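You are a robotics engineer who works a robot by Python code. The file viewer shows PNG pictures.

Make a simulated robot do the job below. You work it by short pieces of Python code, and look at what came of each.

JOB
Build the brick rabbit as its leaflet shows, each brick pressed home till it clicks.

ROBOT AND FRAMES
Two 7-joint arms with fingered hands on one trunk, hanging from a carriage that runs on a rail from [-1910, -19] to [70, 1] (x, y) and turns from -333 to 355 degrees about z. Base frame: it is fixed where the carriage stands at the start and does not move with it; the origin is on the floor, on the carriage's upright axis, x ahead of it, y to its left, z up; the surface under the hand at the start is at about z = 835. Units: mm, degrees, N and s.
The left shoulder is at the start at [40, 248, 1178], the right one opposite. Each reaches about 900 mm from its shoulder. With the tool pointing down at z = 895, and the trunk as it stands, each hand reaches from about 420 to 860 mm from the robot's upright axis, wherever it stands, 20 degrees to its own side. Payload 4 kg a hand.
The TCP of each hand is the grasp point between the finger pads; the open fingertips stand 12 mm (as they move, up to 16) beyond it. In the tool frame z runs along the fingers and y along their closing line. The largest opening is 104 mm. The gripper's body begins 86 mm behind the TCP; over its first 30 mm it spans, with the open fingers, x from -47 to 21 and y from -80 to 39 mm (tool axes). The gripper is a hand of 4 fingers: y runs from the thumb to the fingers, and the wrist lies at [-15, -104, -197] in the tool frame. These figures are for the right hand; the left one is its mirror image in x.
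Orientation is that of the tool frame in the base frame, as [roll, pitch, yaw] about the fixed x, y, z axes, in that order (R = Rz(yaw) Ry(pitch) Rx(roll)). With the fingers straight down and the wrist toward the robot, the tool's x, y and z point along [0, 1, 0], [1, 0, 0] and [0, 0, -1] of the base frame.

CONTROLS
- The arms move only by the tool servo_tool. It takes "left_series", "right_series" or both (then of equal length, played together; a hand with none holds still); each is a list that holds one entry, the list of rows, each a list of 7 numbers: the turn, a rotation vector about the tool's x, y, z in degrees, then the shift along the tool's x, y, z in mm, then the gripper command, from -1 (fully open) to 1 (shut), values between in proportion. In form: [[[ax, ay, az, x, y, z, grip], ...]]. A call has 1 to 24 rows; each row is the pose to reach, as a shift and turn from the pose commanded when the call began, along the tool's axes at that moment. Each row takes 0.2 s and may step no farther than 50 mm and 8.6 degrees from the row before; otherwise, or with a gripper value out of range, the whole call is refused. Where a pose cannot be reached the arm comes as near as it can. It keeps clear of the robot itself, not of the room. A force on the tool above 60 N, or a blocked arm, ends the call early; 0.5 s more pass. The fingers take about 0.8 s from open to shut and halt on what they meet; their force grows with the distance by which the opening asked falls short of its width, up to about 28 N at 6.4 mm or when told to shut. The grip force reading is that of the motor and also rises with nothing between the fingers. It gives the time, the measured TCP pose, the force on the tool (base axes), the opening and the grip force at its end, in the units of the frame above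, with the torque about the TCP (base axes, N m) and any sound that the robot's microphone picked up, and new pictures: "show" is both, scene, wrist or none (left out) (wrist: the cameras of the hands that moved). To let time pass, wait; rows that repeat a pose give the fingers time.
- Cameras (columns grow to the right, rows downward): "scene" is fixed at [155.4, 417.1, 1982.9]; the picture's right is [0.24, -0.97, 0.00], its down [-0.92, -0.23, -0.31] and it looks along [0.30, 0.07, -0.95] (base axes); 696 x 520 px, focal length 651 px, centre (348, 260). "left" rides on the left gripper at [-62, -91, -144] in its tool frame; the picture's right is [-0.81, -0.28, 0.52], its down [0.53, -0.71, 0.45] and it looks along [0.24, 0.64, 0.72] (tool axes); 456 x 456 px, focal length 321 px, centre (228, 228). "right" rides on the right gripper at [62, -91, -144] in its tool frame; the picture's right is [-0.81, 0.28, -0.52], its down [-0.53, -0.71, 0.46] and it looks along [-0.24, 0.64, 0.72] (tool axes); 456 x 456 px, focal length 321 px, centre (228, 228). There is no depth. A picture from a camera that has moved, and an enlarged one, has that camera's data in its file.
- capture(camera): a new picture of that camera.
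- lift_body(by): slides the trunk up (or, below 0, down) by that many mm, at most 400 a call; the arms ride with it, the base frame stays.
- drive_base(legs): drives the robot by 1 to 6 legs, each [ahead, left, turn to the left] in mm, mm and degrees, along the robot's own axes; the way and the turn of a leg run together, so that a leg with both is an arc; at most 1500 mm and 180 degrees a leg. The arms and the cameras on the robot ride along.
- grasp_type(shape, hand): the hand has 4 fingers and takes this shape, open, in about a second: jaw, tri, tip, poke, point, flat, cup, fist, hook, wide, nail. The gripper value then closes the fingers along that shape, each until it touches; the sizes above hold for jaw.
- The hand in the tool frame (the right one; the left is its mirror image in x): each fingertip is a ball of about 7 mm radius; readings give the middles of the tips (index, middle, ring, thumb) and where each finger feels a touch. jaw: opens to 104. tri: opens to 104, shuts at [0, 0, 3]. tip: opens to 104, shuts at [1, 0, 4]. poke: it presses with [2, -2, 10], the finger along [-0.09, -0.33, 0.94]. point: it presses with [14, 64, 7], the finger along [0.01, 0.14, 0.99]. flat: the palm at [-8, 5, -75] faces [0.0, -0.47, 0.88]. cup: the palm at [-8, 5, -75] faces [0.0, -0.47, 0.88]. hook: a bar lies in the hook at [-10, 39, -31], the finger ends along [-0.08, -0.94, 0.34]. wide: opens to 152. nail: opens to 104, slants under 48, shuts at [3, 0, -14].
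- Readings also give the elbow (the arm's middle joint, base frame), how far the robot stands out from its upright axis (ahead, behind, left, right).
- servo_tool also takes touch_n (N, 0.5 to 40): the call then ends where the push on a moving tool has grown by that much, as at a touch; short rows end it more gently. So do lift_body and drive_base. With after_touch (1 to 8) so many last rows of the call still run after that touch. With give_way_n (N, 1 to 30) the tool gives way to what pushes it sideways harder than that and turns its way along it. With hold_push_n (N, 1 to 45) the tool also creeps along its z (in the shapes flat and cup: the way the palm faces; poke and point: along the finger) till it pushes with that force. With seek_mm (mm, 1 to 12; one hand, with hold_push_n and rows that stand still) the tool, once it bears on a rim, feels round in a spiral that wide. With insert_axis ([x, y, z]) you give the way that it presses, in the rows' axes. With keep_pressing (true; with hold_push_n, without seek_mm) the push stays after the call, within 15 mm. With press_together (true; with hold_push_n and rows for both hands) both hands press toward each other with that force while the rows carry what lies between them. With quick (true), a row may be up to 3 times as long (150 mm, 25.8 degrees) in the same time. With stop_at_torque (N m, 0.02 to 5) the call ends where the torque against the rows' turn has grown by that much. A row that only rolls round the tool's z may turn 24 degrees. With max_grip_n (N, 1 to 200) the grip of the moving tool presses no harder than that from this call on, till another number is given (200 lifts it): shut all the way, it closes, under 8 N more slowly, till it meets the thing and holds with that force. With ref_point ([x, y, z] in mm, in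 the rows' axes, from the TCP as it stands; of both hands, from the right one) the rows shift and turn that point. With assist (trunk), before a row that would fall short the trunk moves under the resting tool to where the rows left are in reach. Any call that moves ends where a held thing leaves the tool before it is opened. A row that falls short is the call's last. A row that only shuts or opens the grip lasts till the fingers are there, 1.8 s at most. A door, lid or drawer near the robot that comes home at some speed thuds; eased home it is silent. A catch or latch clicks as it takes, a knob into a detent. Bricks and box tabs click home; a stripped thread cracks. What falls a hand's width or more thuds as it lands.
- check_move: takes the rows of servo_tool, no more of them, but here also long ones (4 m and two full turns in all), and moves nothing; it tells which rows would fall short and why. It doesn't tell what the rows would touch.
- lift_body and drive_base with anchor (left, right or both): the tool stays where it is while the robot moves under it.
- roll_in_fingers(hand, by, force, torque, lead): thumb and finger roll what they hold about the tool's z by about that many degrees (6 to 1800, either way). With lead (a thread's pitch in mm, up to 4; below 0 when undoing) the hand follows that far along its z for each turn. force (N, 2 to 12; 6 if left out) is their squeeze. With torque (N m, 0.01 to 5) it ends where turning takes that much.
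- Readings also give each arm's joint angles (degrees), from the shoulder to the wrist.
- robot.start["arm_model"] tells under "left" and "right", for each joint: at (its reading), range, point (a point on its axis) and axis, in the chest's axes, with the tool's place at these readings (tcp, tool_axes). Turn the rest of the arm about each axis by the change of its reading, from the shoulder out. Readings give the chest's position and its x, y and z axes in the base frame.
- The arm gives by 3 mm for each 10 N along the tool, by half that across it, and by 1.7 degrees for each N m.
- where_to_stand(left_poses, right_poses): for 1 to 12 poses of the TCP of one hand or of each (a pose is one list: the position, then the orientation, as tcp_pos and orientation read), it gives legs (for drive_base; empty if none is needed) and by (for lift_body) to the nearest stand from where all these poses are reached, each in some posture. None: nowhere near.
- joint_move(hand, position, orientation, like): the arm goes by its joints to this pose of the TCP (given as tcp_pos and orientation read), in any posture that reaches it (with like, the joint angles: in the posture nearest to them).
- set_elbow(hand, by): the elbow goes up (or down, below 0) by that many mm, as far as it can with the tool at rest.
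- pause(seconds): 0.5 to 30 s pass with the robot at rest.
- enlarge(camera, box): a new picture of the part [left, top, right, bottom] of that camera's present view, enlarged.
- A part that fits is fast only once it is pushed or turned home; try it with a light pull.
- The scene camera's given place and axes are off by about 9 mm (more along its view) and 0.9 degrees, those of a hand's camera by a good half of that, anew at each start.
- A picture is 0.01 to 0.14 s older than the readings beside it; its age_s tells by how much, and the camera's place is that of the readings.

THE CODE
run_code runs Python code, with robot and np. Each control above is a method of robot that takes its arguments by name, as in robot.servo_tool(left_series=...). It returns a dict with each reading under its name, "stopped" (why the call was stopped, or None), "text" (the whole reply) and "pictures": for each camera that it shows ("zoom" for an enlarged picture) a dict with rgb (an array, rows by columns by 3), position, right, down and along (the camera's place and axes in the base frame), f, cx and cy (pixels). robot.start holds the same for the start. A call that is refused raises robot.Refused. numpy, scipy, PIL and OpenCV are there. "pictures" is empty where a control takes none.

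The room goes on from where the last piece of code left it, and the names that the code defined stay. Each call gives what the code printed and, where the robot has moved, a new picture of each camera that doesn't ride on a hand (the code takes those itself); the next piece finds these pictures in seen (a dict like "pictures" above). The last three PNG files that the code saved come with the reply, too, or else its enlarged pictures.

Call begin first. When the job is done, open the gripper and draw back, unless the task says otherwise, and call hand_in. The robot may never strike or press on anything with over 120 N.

Request:
begin()

```text
The code runs in /workdir/runs/start0.
time_s: 0.0
left_tcp_pos: [378.9, 510.5, 1156.0]
left_orientation: [-180.0, -0.1, 90.0]
left_wrist_force: [-0.2, -0.1, 0.0]
left_ft_torque: [0.01, 0.0, 0.02]
left_gripper_width: 103.6
left_gripper_force: 0.1
left_shape: jaw
left_fingertips: [[-6.2, 58.3, 2.9], [11.2, 58.7, 4.1], [28.0, 59.8, 0.2], [0.1, -58.9, 1.7]]
left_joint angles: [-28.8, 73.3, 70.0, 117.6, 85.4, -96.1, 11.8]
left_elbow: [18.1, 567.4, 1115.7]
right_tcp_pos: [632.1, 70.3, 1158.4]
right_orientation: [-180.0, 0.0, 90.0]
right_wrist_force: [0.0, 0.6, 0.2]
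right_ft_torque: [0.01, -0.04, -0.02]
right_gripper_width: 103.3
right_gripper_force: 0.0
right_shape: jaw
right_fingertips: [[5.6, 57.9, 3.6], [-11.2, 59.4, 4.6], [-28.1, 58.2, -0.2], [-0.1, -58.9, 1.3]]
right_joint angles: [106.2, 3.7, -84.1, 65.7, -110.7, 85.4, -118.3]
right_elbow: [354.8, -238.3, 1269.6]
trunk travel left (down, up): [-300.0, 463.0]
robot x, y, heading: [0.4, -1.8, -0.1]
stands out: [708.0, 94.0, 630.0, 313.0]
chest position: [-0.2, 0.4, 1177.7]
chest axes: [[1.0, 0.0, 0.0], [0.0, 1.0, 0.0], [0.0, 0.0, 1.0]]
at 0 s; pictures: scene
```

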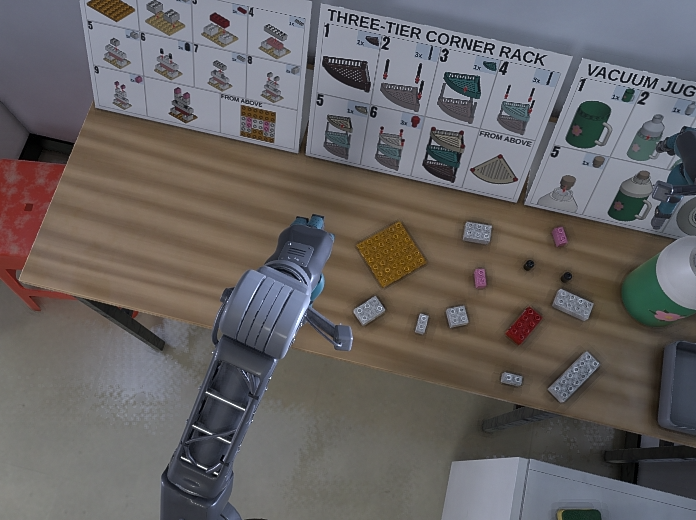

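```python
from PIL import Image
import json
def save(p,name):
    Image.fromarray(p['rgb']).save(name)
r=robot.enlarge(camera='scene',box=[75,0,315,160])
print(r['text'])
print({k:v for k,v in r['pictures']['zoom'].items() if k!='rgb'}, r['pictures']['zoom']['rgb'].shape)
save(r['pictures']['zoom'],'a.png')
r=robot.enlarge(camera='scene',box=[340,200,620,410])
save(r['pictures']['zoom'],'b.png')
print(robot.start.keys())
print(robot.start['arm_model'])
```

```text
2.90 times; it has an f, cx and cy of its own
{'position': array([ 155.4,  417.1, 1982.9]), 'right': array([ 0.2433, -0.9699,  0.    ]), 'down': array([-0.9233, -0.2317, -0.3062]), 'along': array([ 0.297 ,  0.0745, -0.952 ]), 'f': 1888.1, 'cx': 791.7, 'cy': 754.0, 'age_s': 0.025} (520, 696, 3)
dict_keys(['stopped', 'text', 'time_s', 'left_tcp_pos', 'left_orientation', 'left_wrist_force', 'left_ft_torque', 'left_gripper_width', 'left_gripper_force', 'left_shape', 'left_fingertips', 'left_joint angles', 'left_elbow', 'right_tcp_pos', 'right_orientation', 'right_wrist_force', 'right_ft_torque', 'right_gripper_width', 'right_gripper_force', 'right_shape', 'right_fingertips', 'right_joint angles', 'right_elbow', 'trunk travel left (down, up)', 'robot x, y, heading', 'stands out', 'chest position', 'chest axes', 'pictures', 'arm_model'])
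{'left': {'at': [-28.79, 73.27, 70.01, 117.62, 85.43, -96.11, 11.77], 'range': [[-66.0, 170.0], [-23.0, 147.0], [-147.0, 147.0], [2.0, 144.0], [-164.0, 164.0], [-115.0, 115.0], [-172.0, 172.0]], 'point': [[40.0, 176.5, 0.0], [40.0, 248.3, 0.0], [26.5, 341.5, -24.5], [17.5, 567.3, -62.7], [104.5, 574.3, 14.7], [275.1, 525.5, 174.8], [308.2, 525.6, 130.9]], 'axis': [[0.0, -1.0, 0.0], [0.8764, 0.0, -0.4816], [0.1387, -0.9576, 0.2523], [0.6659, -0.0984, -0.7395], [-0.7138, 0.2042, -0.6699], [-0.1631, -0.9787, -0.1244], [-0.6013, -0.0014, 0.799]], 'slides': [False, False, False, False, False, False, False], 'tcp': [379.4, 510.9, -22.5], 'tool_axes': [[0.0002, 1.0, 0.0019], [1.0, -0.0002, -0.0007], [-0.0007, 0.0019, -1.0]]}, 'right': {'at': [106.19, 3.72, -84.11, 65.69, -110.71, 85.43, -118.29], 'range': [[-66.0, 170.0], [-23.0, 147.0], [-147.0, 147.0], [2.0, 144.0], [-164.0, 164.0], [-115.0, 115.0], [-172.0, 172.0]], 'point': [[40.0, -176.5, 0.0], [40.0, -248.3, 0.0], [133.3, -254.6, 27.1], [352.0, -238.8, 93.9], [426.2, -154.4, 125.0], [527.8, 55.4, 177.8], [560.9, 55.4, 133.8]], 'axis': [[0.0, -1.0, 0.0], [0.2788, 0.0, -0.9603], [0.9583, -0.0649, 0.2782], [-0.2837, -0.1024, 0.9534], [0.4249, 0.8779, 0.2207], [-0.7037, 0.4737, -0.5295], [0.6014, 0.0005, -0.7989]], 'slides': [False, False, False, False, False, False, False], 'tcp': [632.1, 70.5, -19.5], 'tool_axes': [[-0.0005, 1.0, 0.0003], [1.0, 0.0005, -0.0005], [-0.0005, 0.0003, -1.0]]}}
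at 0 s; pictures: a.png, b.png
```

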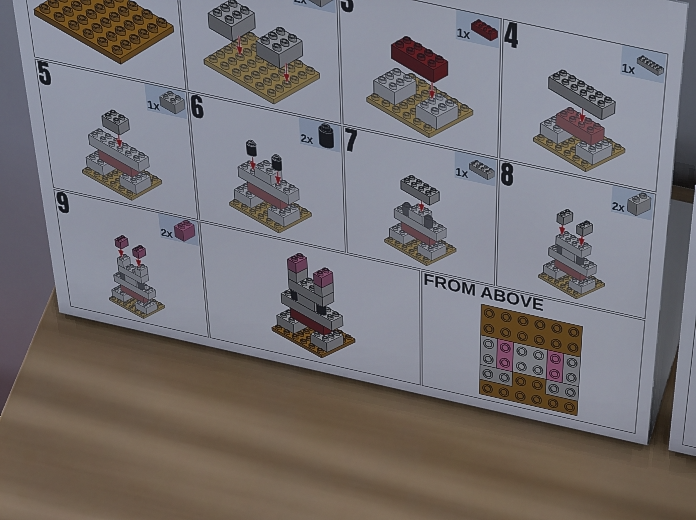

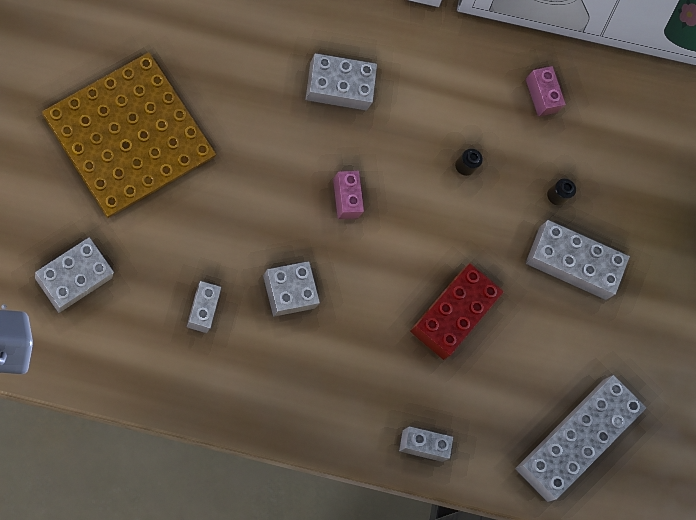

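```python
for n,b in zip('abc',[[80,0,196,87],[190,0,306,87],[195,70,311,157]]):
    r=robot.enlarge(camera='scene',box=b)
    p=r['pictures']['zoom']
    Image.fromarray(p['rgb']).resize((1392,1040),Image.LANCZOS).save(n+'.png')
```

```text
at 0 s; pictures: a.png, b.png, c.png
```

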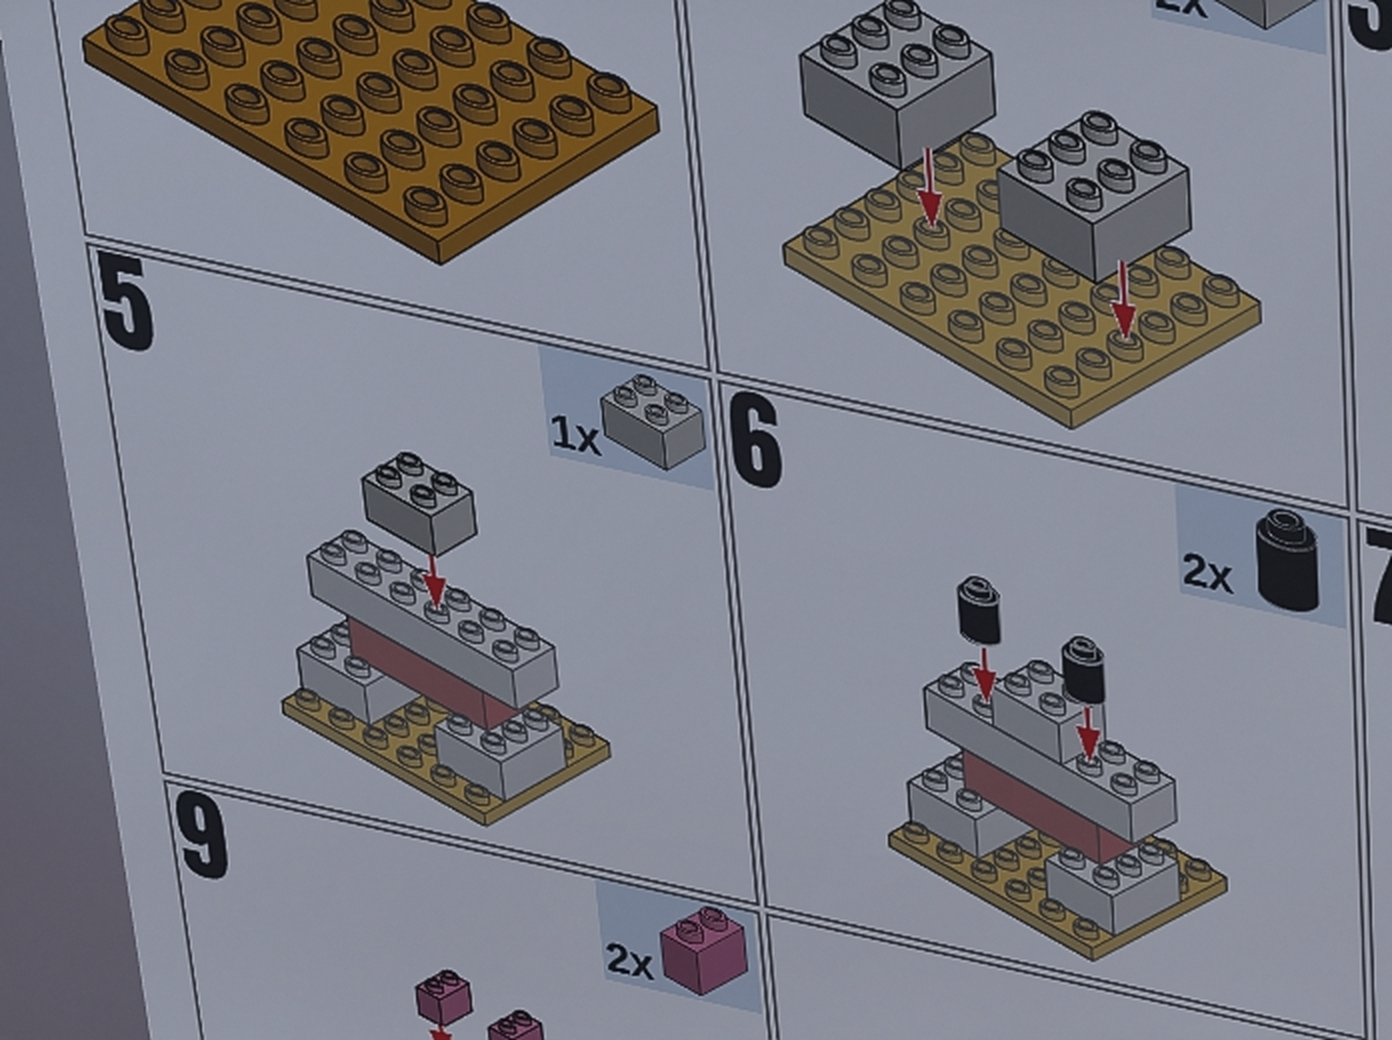

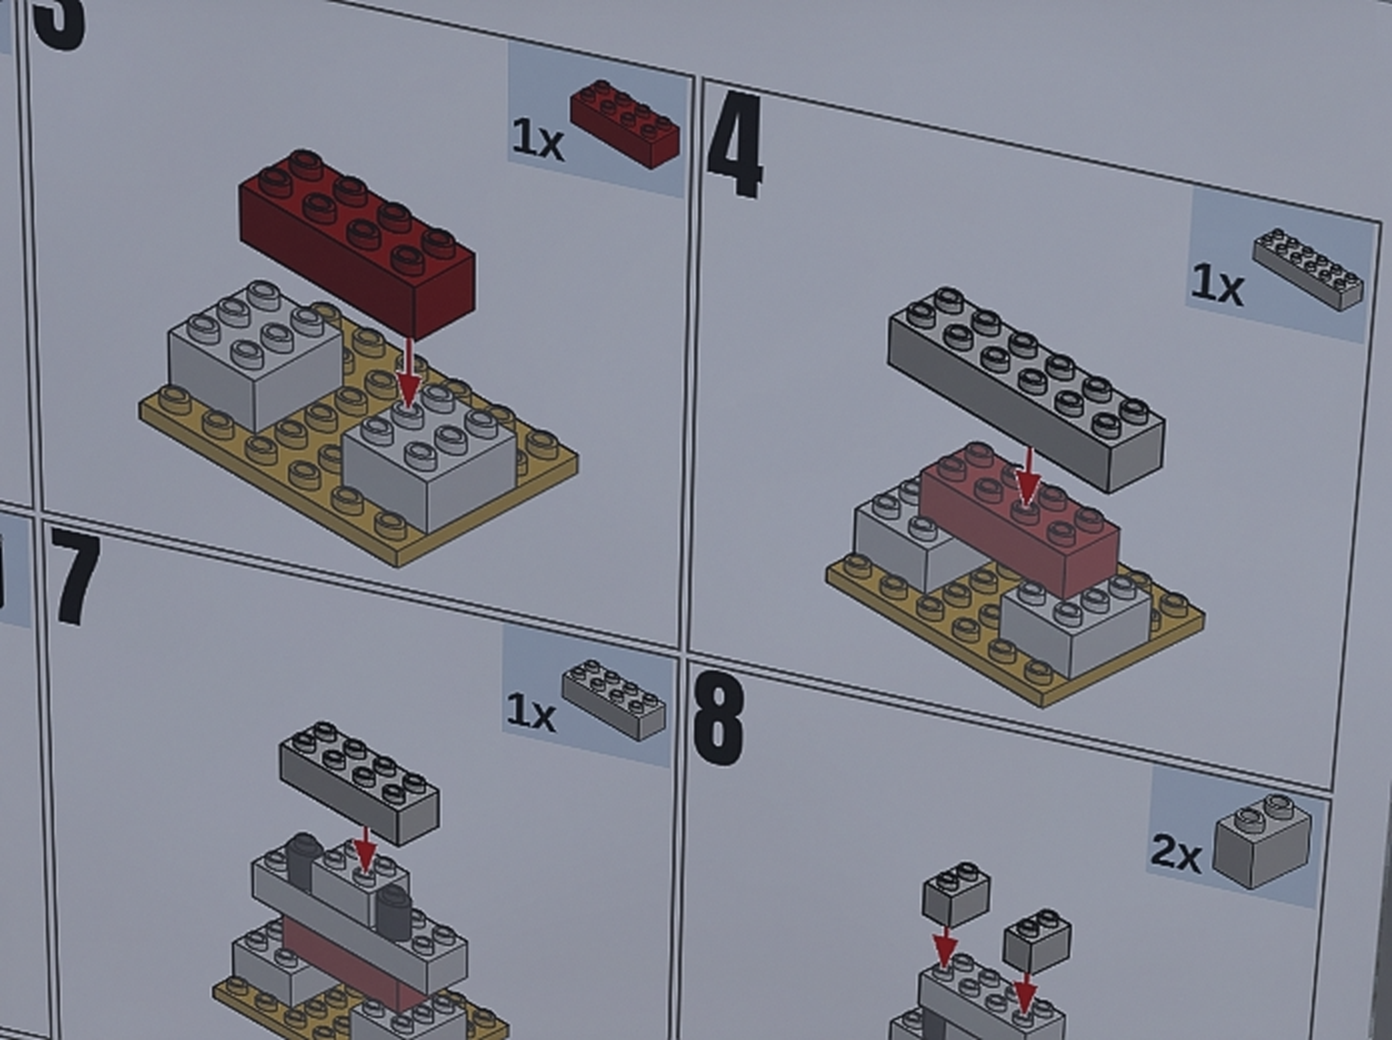

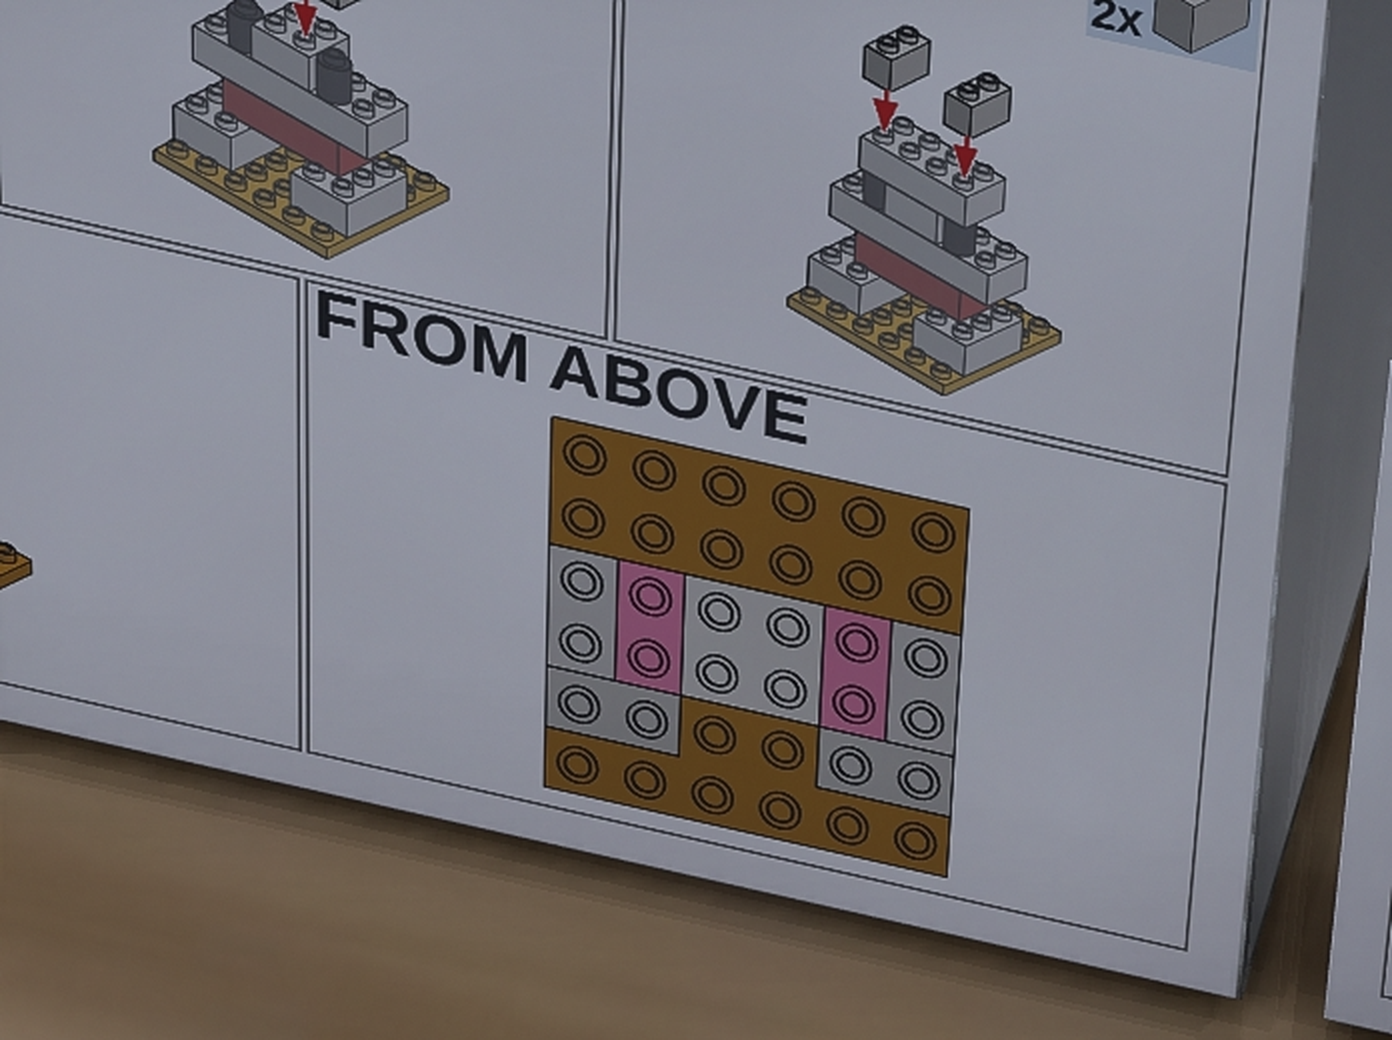

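```python
r=robot.enlarge(camera='scene',box=[90,60,206,147])
p=r['pictures']['zoom']
Image.fromarray(p['rgb']).resize((1392,1040),Image.LANCZOS).save('a.png')
r=robot.capture(camera='left'); pl=r['pictures']['left']
r=robot.capture(camera='right'); pr=r['pictures']['right']
print({k:v for k,v in pl.items() if k!='rgb'})
print({k:v for k,v in pr.items() if k!='rgb'})
Image.fromarray(pl['rgb']).resize((912,912),Image.LANCZOS).save('b.png')
Image.fromarray(pr['rgb']).resize((912,912),Image.LANCZOS).save('c.png')
```

```text
{'position': array([ 287.4,  446.5, 1298.7]), 'right': array([-0.2769, -0.8094, -0.518 ]), 'down': array([-0.7135,  0.5342, -0.4534]), 'along': array([ 0.6436,  0.2439, -0.7253]), 'f': 321.1, 'cx': 228.0, 'cy': 228.0, 'age_s': 0.034}
{'position': array([ 543.2,  132.8, 1301.4]), 'right': array([ 0.2752, -0.8101,  0.5176]), 'down': array([-0.713 , -0.5331, -0.4553]), 'along': array([ 0.6448, -0.2438, -0.7244]), 'f': 321.1, 'cx': 228.0, 'cy': 228.0, 'age_s': 0.046}
at 0 s; pictures: a.png, b.png, c.png
```

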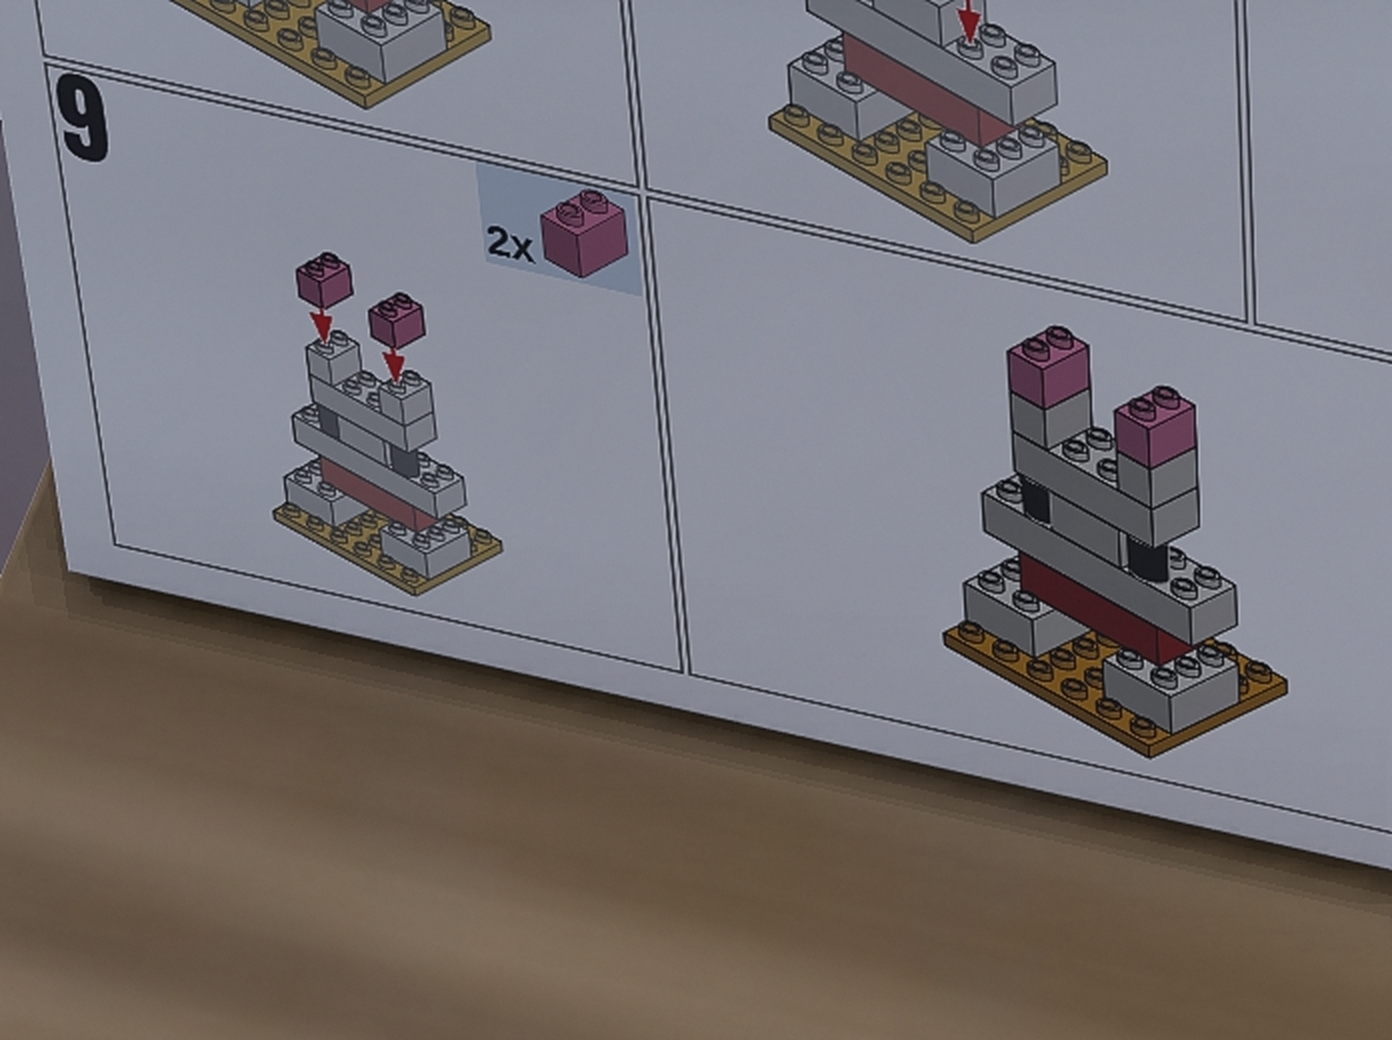

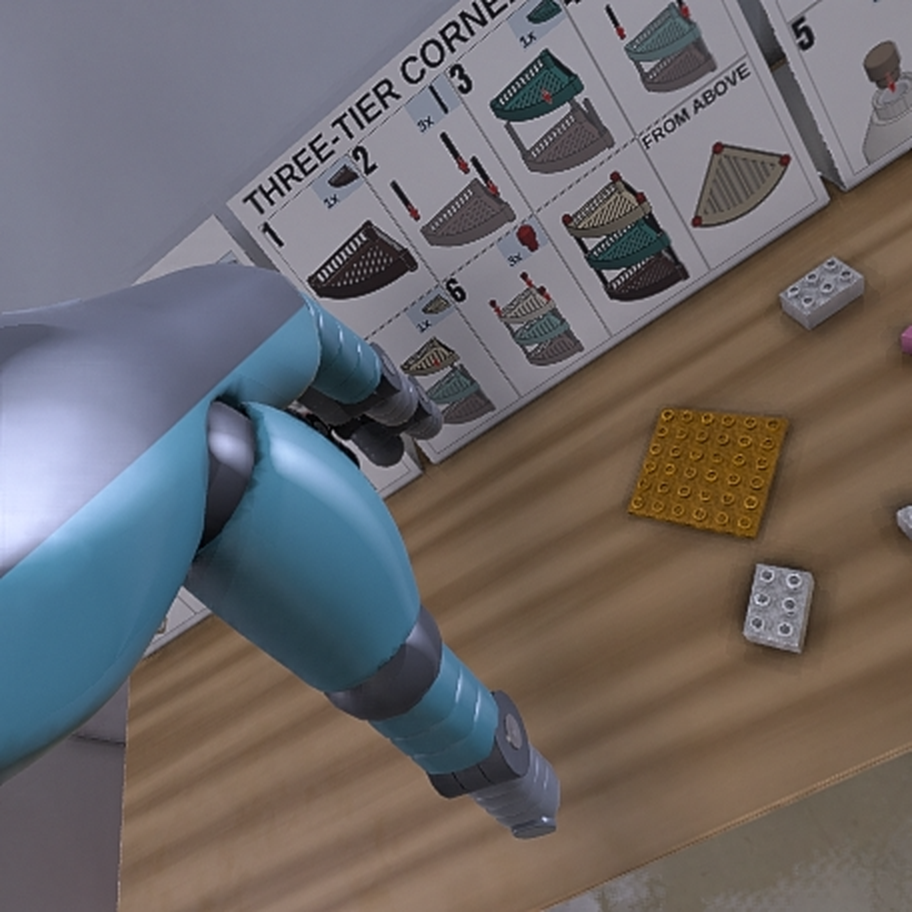

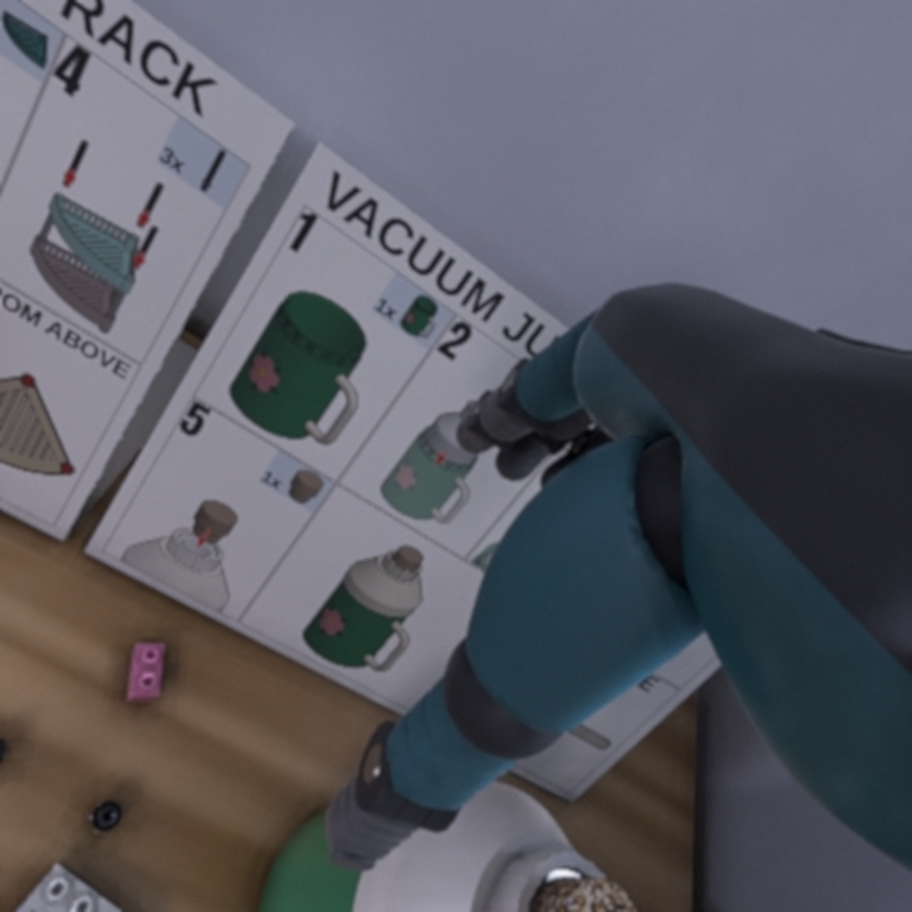

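```python
import cv2
from scipy.spatial.transform import Rotation as Rot
np.set_printoptions(precision=2,suppress=True,linewidth=160)
def RR(o): return Rot.from_euler('xyz',o,degrees=True).as_matrix()
def ray(p,u,v):
    d=np.array(p['along'])+np.array(p['right'])*(u-p['cx'])/p['f']+np.array(p['down'])*(v-p['cy'])/p['f']
    return np.array(p['position'],float),d/np.linalg.norm(d)
def onz(p,u,v,z):
    o,d=ray(p,u,v); return o+d*(z-o[2])/d[2]
def proj(p,X):
    X=np.asarray(X,float)-np.array(p['position'])
    z=X@np.array(p['along'])
    return np.stack([p['cx']+p['f']*(X@np.array(p['right']))/z,p['cy']+p['f']*(X@np.array(p['down']))/z],-1)
r=robot.enlarge(camera='scene',box=[340,200,620,410]); z=r['pictures']['zoom']
pts={'pl1':(146,62),'pl2':(55,114),'pl3':(111,202),'pl4':(202,150)}
for k,(u,v) in pts.items(): print(k,onz(z,u,v,845))
pts={'w23a':(75,270),'w23b':(344,76),'pinkA':(352,190),'pinkB':(550,86),'bl1':(474,157),'bl2':(567,187),'w24':(583,256),'red':(462,308),'w26':(587,437),'w22':(295,286),'w12a':(205,303),'w12b':(430,442)}
for k,(u,v) in pts.items(): print(k,onz(z,u,v,858))
s=robot.start['pictures']['scene']
for k,(u,v,zz) in {'edge1':(20,283,835),'edge2':(660,432,835),'edge3':(93,110,835),'leaf1':(305,155,835),'leaf2':(520,203,835),'leaf3':(690,238,835),'jugbase':(655,292,835),'tray':(660,385,835),'cab':(453,461,835)}.items(): print(k,onz(s,u,v,zz))
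print(robot.start['text'])
```

```text
pl1 [599.89 431.46 845.  ]
pl2 [542.87 488.21 845.  ]
pl3 [486.53 432.17 845.  ]
pl4 [541.96 375.84 845.  ]
w23a [427.22 445.51 858.  ]
w23b [619.77 286.02 858.  ]
pinkA [534.2  264.14 858.  ]
pinkB [649.18 136.28 858.  ]
bl1 [580.7  182.15 858.  ]
bl2 [574.49 112.88 858.  ]
w24 [525.92  94.37 858.  ]
red [467.18 172.42 858.  ]
w26 [398.12  73.64 858.  ]
w22 [454.02 290.56 858.  ]
w12a [426.31 350.24 858.  ]
w12b [368.25 178.6  858.  ]
edge1 [ 324.48 1078.69  835.  ]
edge2 [343.97 -84.64 835.  ]
edge3 [ 695.09 1078.31  835.  ]
leaf1 [702.03 640.82 835.  ]
leaf2 [703.92 216.81 835.  ]
leaf3 [ 711.27 -103.58  835.  ]
jugbase [590.25 -50.83 835.  ]
tray [423.79 -76.62 835.  ]
cab [211.57 248.8  835.  ]
time_s: 0.0
left_tcp_pos: [378.9, 510.5, 1156.0]
left_orientation: [-180.0, -0.1, 90.0]
left_wrist_force: [-0.2, -0.1, 0.0]
left_ft_torque: [0.01, 0.0, 0.02]
left_gripper_width: 103.6
left_gripper_force: 0.1
left_shape: jaw
left_fingertips: [[-6.2, 58.3, 2.9], [11.2, 58.7, 4.1], [28.0, 59.8, 0.2], [0.1, -58.9, 1.7]]
left_joint angles: [-28.8, 73.3, 70.0, 117.6, 85.4, -96.1, 11.8]
left_elbow: [18.1, 567.4, 1115.7]
right_tcp_pos: [632.1, 70.3, 1158.4]
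right_orientation: [-180.0, 0.0, 90.0]
right_wrist_force: [0.0, 0.6, 0.2]
right_ft_torque: [0.01, -0.04, -0.02]
right_gripper_width: 103.3
right_gripper_force: 0.0
right_shape: jaw
right_fingertips: [[5.6, 57.9, 3.6], [-11.2, 59.4, 4.6], [-28.1, 58.2, -0.2], [-0.1, -58.9, 1.3]]
right_joint angles: [106.2, 3.7, -84.1, 65.7, -110.7, 85.4, -118.3]
right_elbow: [354.8, -238.3, 1269.6]
trunk travel left (down, up): [-300.0, 463.0]
robot x, y, heading: [0.4, -1.8, -0.1]
stands out: [708.0, 94.0, 630.0, 313.0]
chest position: [-0.2, 0.4, 1177.7]
chest axes: [[1.0, 0.0, 0.0], [0.0, 1.0, 0.0], [0.0, 0.0, 1.0]]
at 0 s; pictures: 010_zoom.png
```

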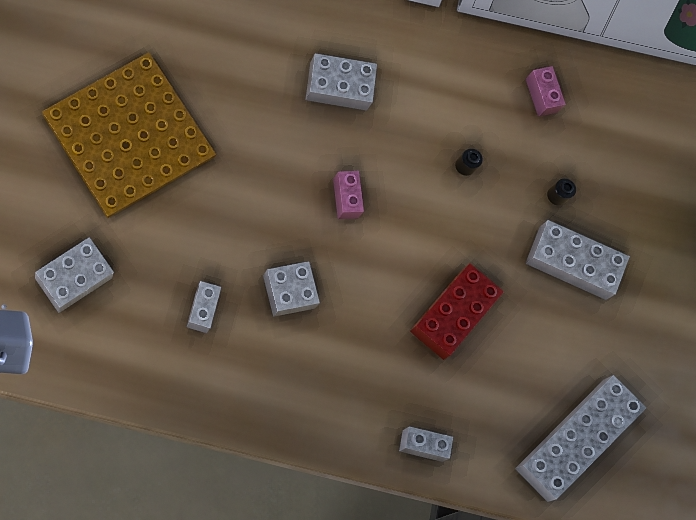

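```python
S={'last':robot.start,'grip':{'left':-1.0,'right':-1.0}}
def upd(r):
    if 'left_tcp_pos' in r: S['last']=r
    return r
def pose(h='left',r=None):
    r=r or S['last']; return np.array(r[h+'_tcp_pos'],float),RR(r[h+'_orientation'])
def Rdown(yaw,tilt=0.0):
    # yaw: direction of tool y in base (deg); 0 = default
    return Rot.from_euler('z',yaw,degrees=True).as_matrix()@RR([180,0,90])@Rot.from_euler('x',tilt,degrees=True).as_matrix()
def rpy(R): return Rot.from_matrix(R).as_euler('xyz',degrees=True)
def mkrows(h,P,R,g,step,astep,p0=None,R0=None):
    if p0 is None: p0,R0=pose(h)
    if R is None: R=R0
    d=R0.T@(np.asarray(P,float)-p0); rv=Rot.from_matrix(R0.T@R).as_rotvec(degrees=True)
    n=int(max(1,np.ceil(np.linalg.norm(d)/step),np.ceil(np.linalg.norm(rv)/astep)))
    return [[*map(float,rv*k/n),*map(float,d*k/n),float(g)] for k in range(1,n+1)]
def brief(r,h='left'):
    s=f"t={r['time_s']} pos={r[h+'_tcp_pos']} ori={r[h+'_orientation']} F={r[h+'_wrist_force']} T={r[h+'_ft_torque']} w={r[h+'_gripper_width']} gf={r[h+'_gripper_force']} stop={r['stopped']}"
    known=('time_s','left_','right_','trunk travel','robot x','stands out','chest ')
    ex=[l for l in r['text'].split('\n') if not l.startswith(known) or 'touch' in l]
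    print(s,*ex,sep=' | ')
def move(P,R=None,h='left',g=None,step=25,astep=6,quiet=False,**kw):
    if g is None: g=S['grip'][h]
    S['grip'][h]=g
    while True:
        rows=mkrows(h,P,R,g,step,astep)
        r=upd(robot.servo_tool(**{h+'_series':[rows[:24]]},**kw))
        if len(rows)<=24 or r['stopped']: break
    if not quiet or r['stopped']: brief(r,h)
    return r
def check(P,R=None,h='left'):
    rows=mkrows(h,P,R,S['grip'][h],50,8.5)
    if len(rows)>24: rows=mkrows(h,P,R,S['grip'][h],150,20)
    r=robot.check_move(**{h+'_series':[rows]}); return r['text']
print(check([480,-250,1280],Rdown(-20),'right'))
print(check([420,-350,1280],Rdown(-30),'right'))
print(check([632,70,1280],Rdown(0),'right'))
r=robot.enlarge(camera='scene',box=[520,150,696,450]); save(r['pictures']['zoom'],'a.png')
```

```text
every row is in reach
right fingertips at the last pose, as now bent (base frame): [[537.0, -264.0, 1277.0], [532.0, -280.0, 1276.0], [526.0, -296.0, 1280.0], [425.0, -230.0, 1278.0]]
every row is in reach
right fingertips at the last pose, as now bent (base frame): [[474.0, -374.0, 1277.0], [466.0, -389.0, 1276.0], [457.0, -404.0, 1280.0], [369.0, -320.0, 1278.0]]
every row is in reach
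right fingertips at the last pose, as now bent (base frame): [[690.0, 76.0, 1277.0], [691.0, 59.0, 1276.0], [691.0, 42.0, 1280.0], [573.0, 70.0, 1278.0]]
at 0 s; pictures: scene, a.png
```

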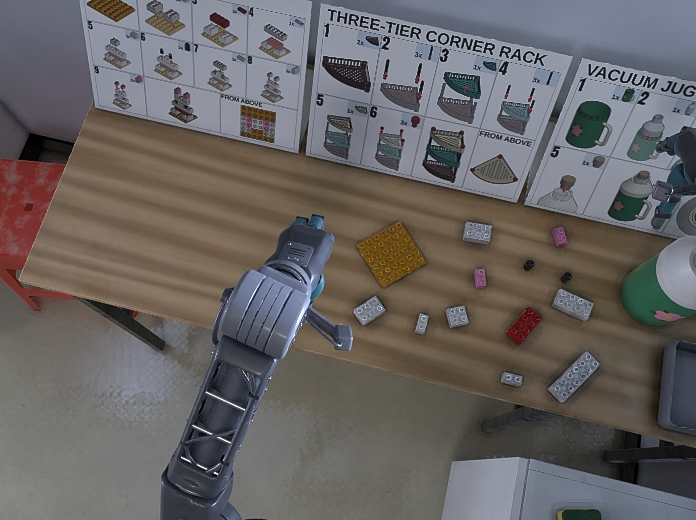

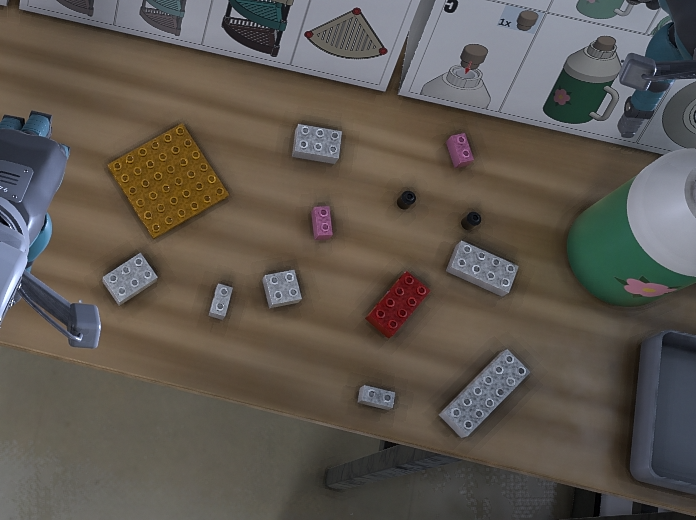

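```python
r=move([600,70,1290],Rdown(0),'right')
r=move([500,-20,1290],Rdown(-10),'right')
p=robot.capture(camera='right')['pictures']['right']; Image.fromarray(p['rgb']).resize((912,912),Image.LANCZOS).save('a.png')
print(r['text'])
```

```text
t=1.7 pos=[600.4, 71.2, 1291.4] ori=[-179.9, 0.0, 90.0] F=[-0.1, -0.6, 0.2] T=[0.03, -0.02, 0.0] w=103.3 gf=0.0 stop=None | right joints allow a turn about the tool's z of: [40.0, -40.0]
t=3.4 pos=[499.1, -20.1, 1289.5] ori=[179.9, -0.3, 80.2] F=[-0.4, -0.5, -0.9] T=[0.01, -0.02, 0.0] w=103.8 gf=0.1 stop=None | right joints allow a turn about the tool's z of: [70.0, -60.0]
time_s: 3.4
left_tcp_pos: [378.9, 510.6, 1156.1]
left_orientation: [-180.0, -0.1, 90.0]
left_wrist_force: [0.1, -0.3, -0.6]
left_ft_torque: [0.0, 0.0, 0.0]
left_gripper_width: 103.6
left_gripper_force: 0.1
left_shape: jaw
left_fingertips: [[-6.2, 58.3, 2.9], [11.2, 58.7, 4.1], [28.0, 59.8, 0.2], [0.1, -58.9, 1.7]]
left_joint angles: [-28.8, 73.3, 70.0, 117.6, 85.4, -96.1, 11.8]
left_elbow: [18.1, 567.4, 1115.7]
right_tcp_pos: [499.1, -20.1, 1289.5]
right_orientation: [179.9, -0.3, 80.2]
right_wrist_force: [-0.4, -0.5, -0.9]
right_ft_torque: [0.01, -0.02, 0.0]
right_gripper_width: 103.8
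right_gripper_force: 0.1
right_shape: jaw
right_fingertips: [[5.6, 57.9, 3.6], [-11.2, 59.4, 4.6], [-28.1, 58.2, -0.2], [-0.1, -58.9, 1.3]]
right_joint angles: [125.7, 20.6, -83.4, 89.9, -93.2, 101.5, -103.1]
right_elbow: [294.2, -334.3, 1362.6]
right joints allow a turn about the tool's z of: [70.0, -60.0]
trunk travel left (down, up): [-300.0, 463.0]
robot x, y, heading: [0.4, -1.8, -0.1]
stands out: [574.0, 94.0, 630.0, 402.0]
chest position: [-0.1, 0.5, 1177.6]
chest axes: [[1.0, 0.0, 0.0001], [0.0, 1.0, 0.0001], [-0.0001, -0.0001, 1.0]]
at 3 s; pictures: scene, a.png
```

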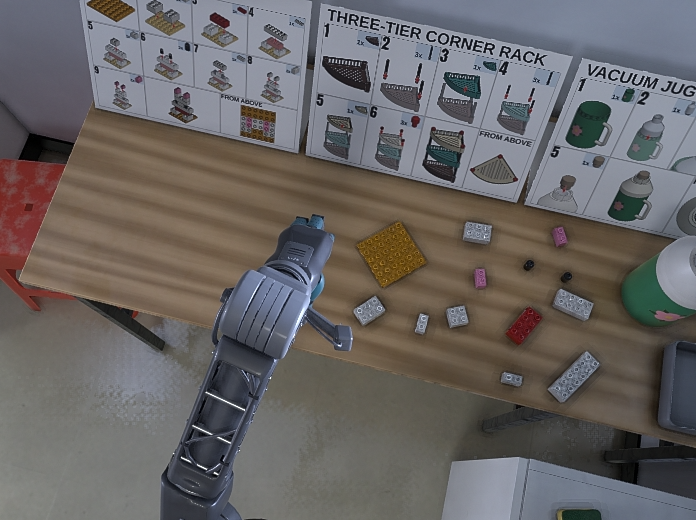

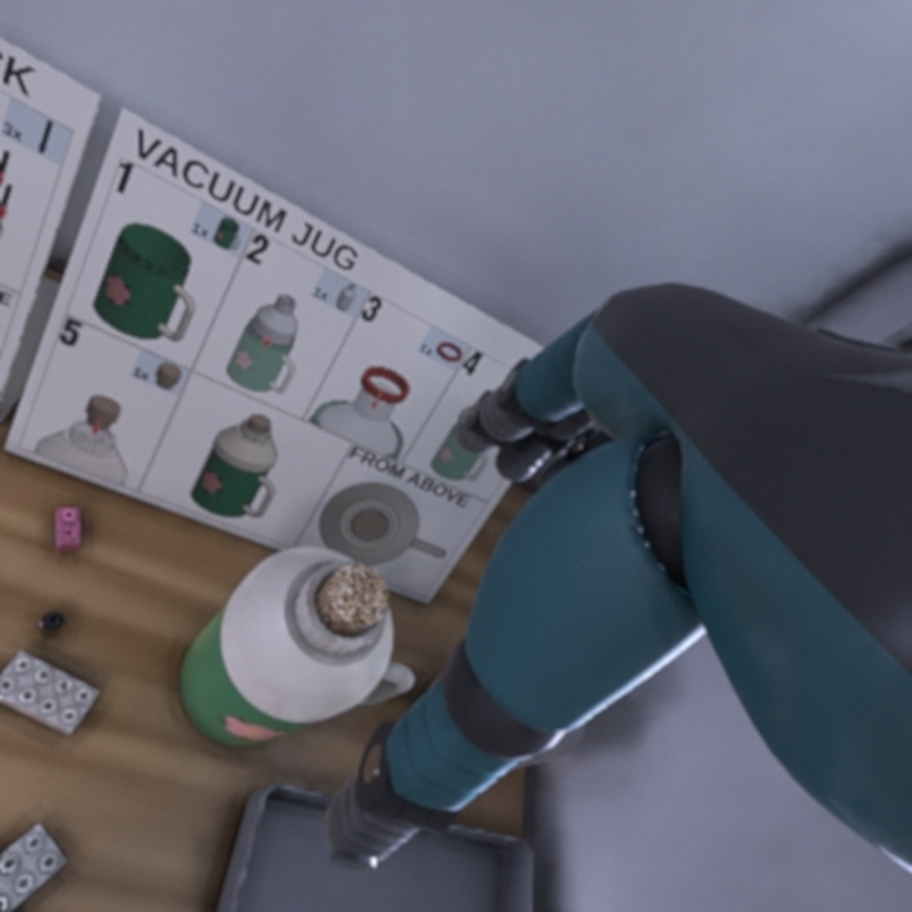

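```python
print(onz(p,527/2,800/2,835), onz(p,350/2,600/2,1100))
r=move([470,-60,1290],Rdown(-60),'right')
p=robot.capture(camera='right')['pictures']['right']; Image.fromarray(p['rgb']).resize((912,912),Image.LANCZOS).save('a.png')
print(r['right_elbow'],r['stands out'],r['right_joint angles'])
```

```text
[ 544.04 -372.4   835.  ] [ 566.01  -51.92 1100.  ]
t=5.6 pos=[470.9, -59.6, 1289.7] ori=[179.9, 0.0, 29.6] F=[-1.0, 0.8, 0.1] T=[-0.02, 0.0, 0.0] w=103.8 gf=0.0 stop=None | right joints allow a turn about the tool's z of: [30.0, -110.0]
[226.7, -276.1, 1446.7] [515.0, 94.0, 630.0, 352.0] [147.4, 10.1, -112.2, 82.2, -66.9, 110.9, -65.0]
at 6 s; pictures: scene, a.png
```

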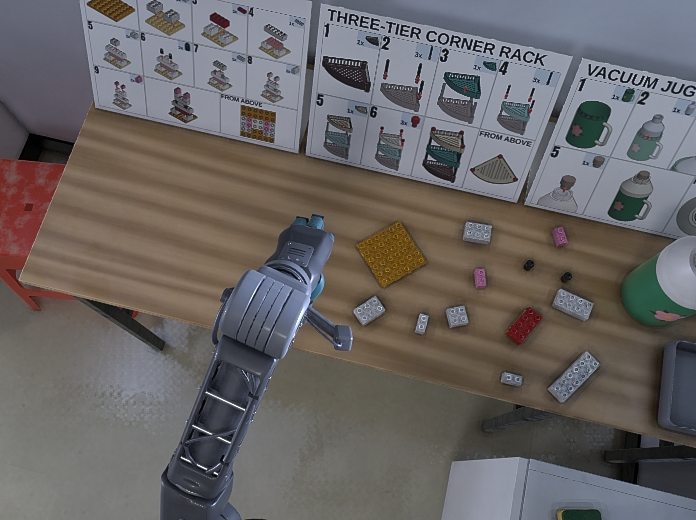

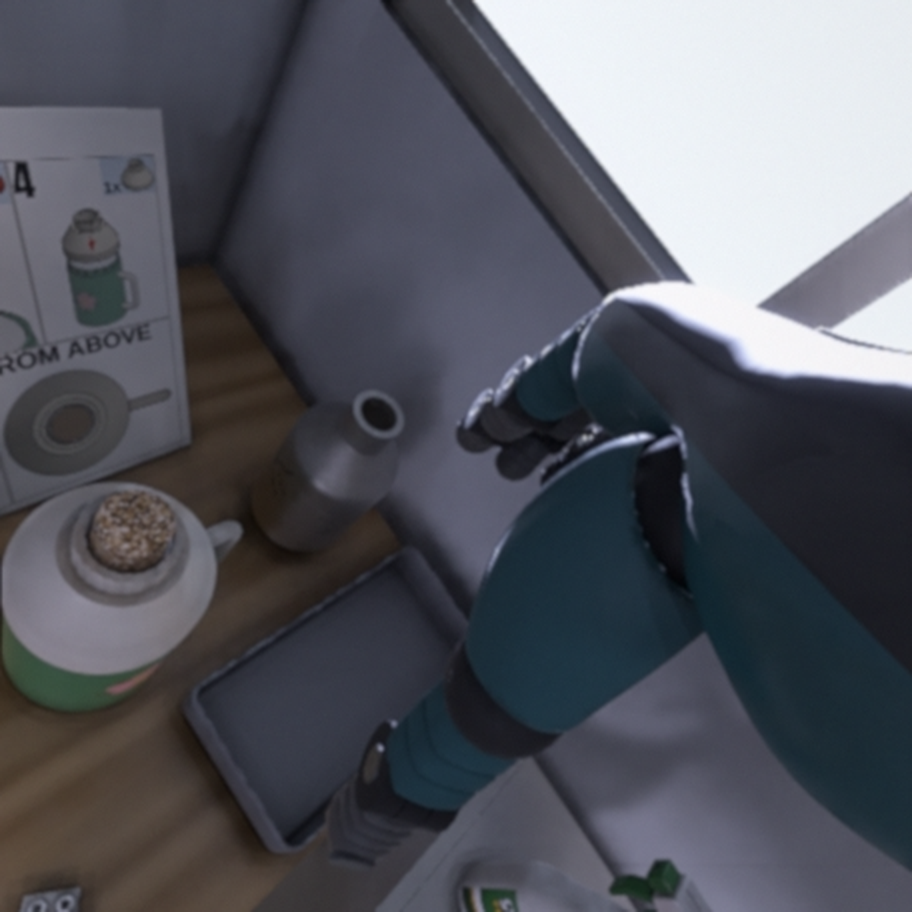

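```python
def cap(cam='left',name=None,sz=912):
    p=robot.capture(camera=cam)['pictures'][cam]
    if name: Image.fromarray(p['rgb']).resize((sz,int(sz*p['rgb'].shape[0]/p['rgb'].shape[1])),Image.LANCZOS).save(name)
    return p
print(check([470,720,1130],Rdown(30,20)))
print(check([470,620,1130],Rdown(30,20)))
```

```text
every row is in reach
left fingertips at the last pose, as now bent (base frame): [[520.0, 742.0, 1107.0], [512.0, 757.0, 1106.0], [505.0, 773.0, 1109.0], [422.0, 692.0, 1148.0]]
every row is in reach
left fingertips at the last pose, as now bent (base frame): [[520.0, 642.0, 1107.0], [512.0, 657.0, 1106.0], [505.0, 673.0, 1109.0], [422.0, 592.0, 1148.0]]
at 6 s; pictures: scene
```

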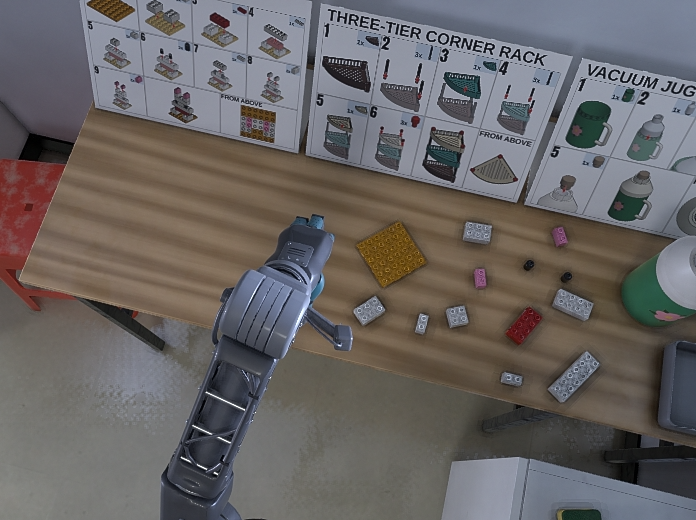

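```python
print(check([500,780,1080],Rdown(45,-10)))
r=move([500,780,1080],Rdown(45,-10))
p=cap('left','a.png')
```

```text
every row is in reach
left fingertips at the last pose, as now bent (base frame): [[546.0, 817.0, 1087.0], [534.0, 830.0, 1086.0], [523.0, 842.0, 1090.0], [460.0, 740.0, 1067.0]]
t=8.6 pos=[499.3, 779.6, 1079.0] ori=[170.1, 0.0, 134.7] F=[-0.3, 0.0, 0.7] T=[0.04, 0.0, -0.01] w=103.6 gf=0.0 stop=None | left joints allow a turn about the tool's z of: [70.0, -90.0]
at 9 s; pictures: scene, a.png
```

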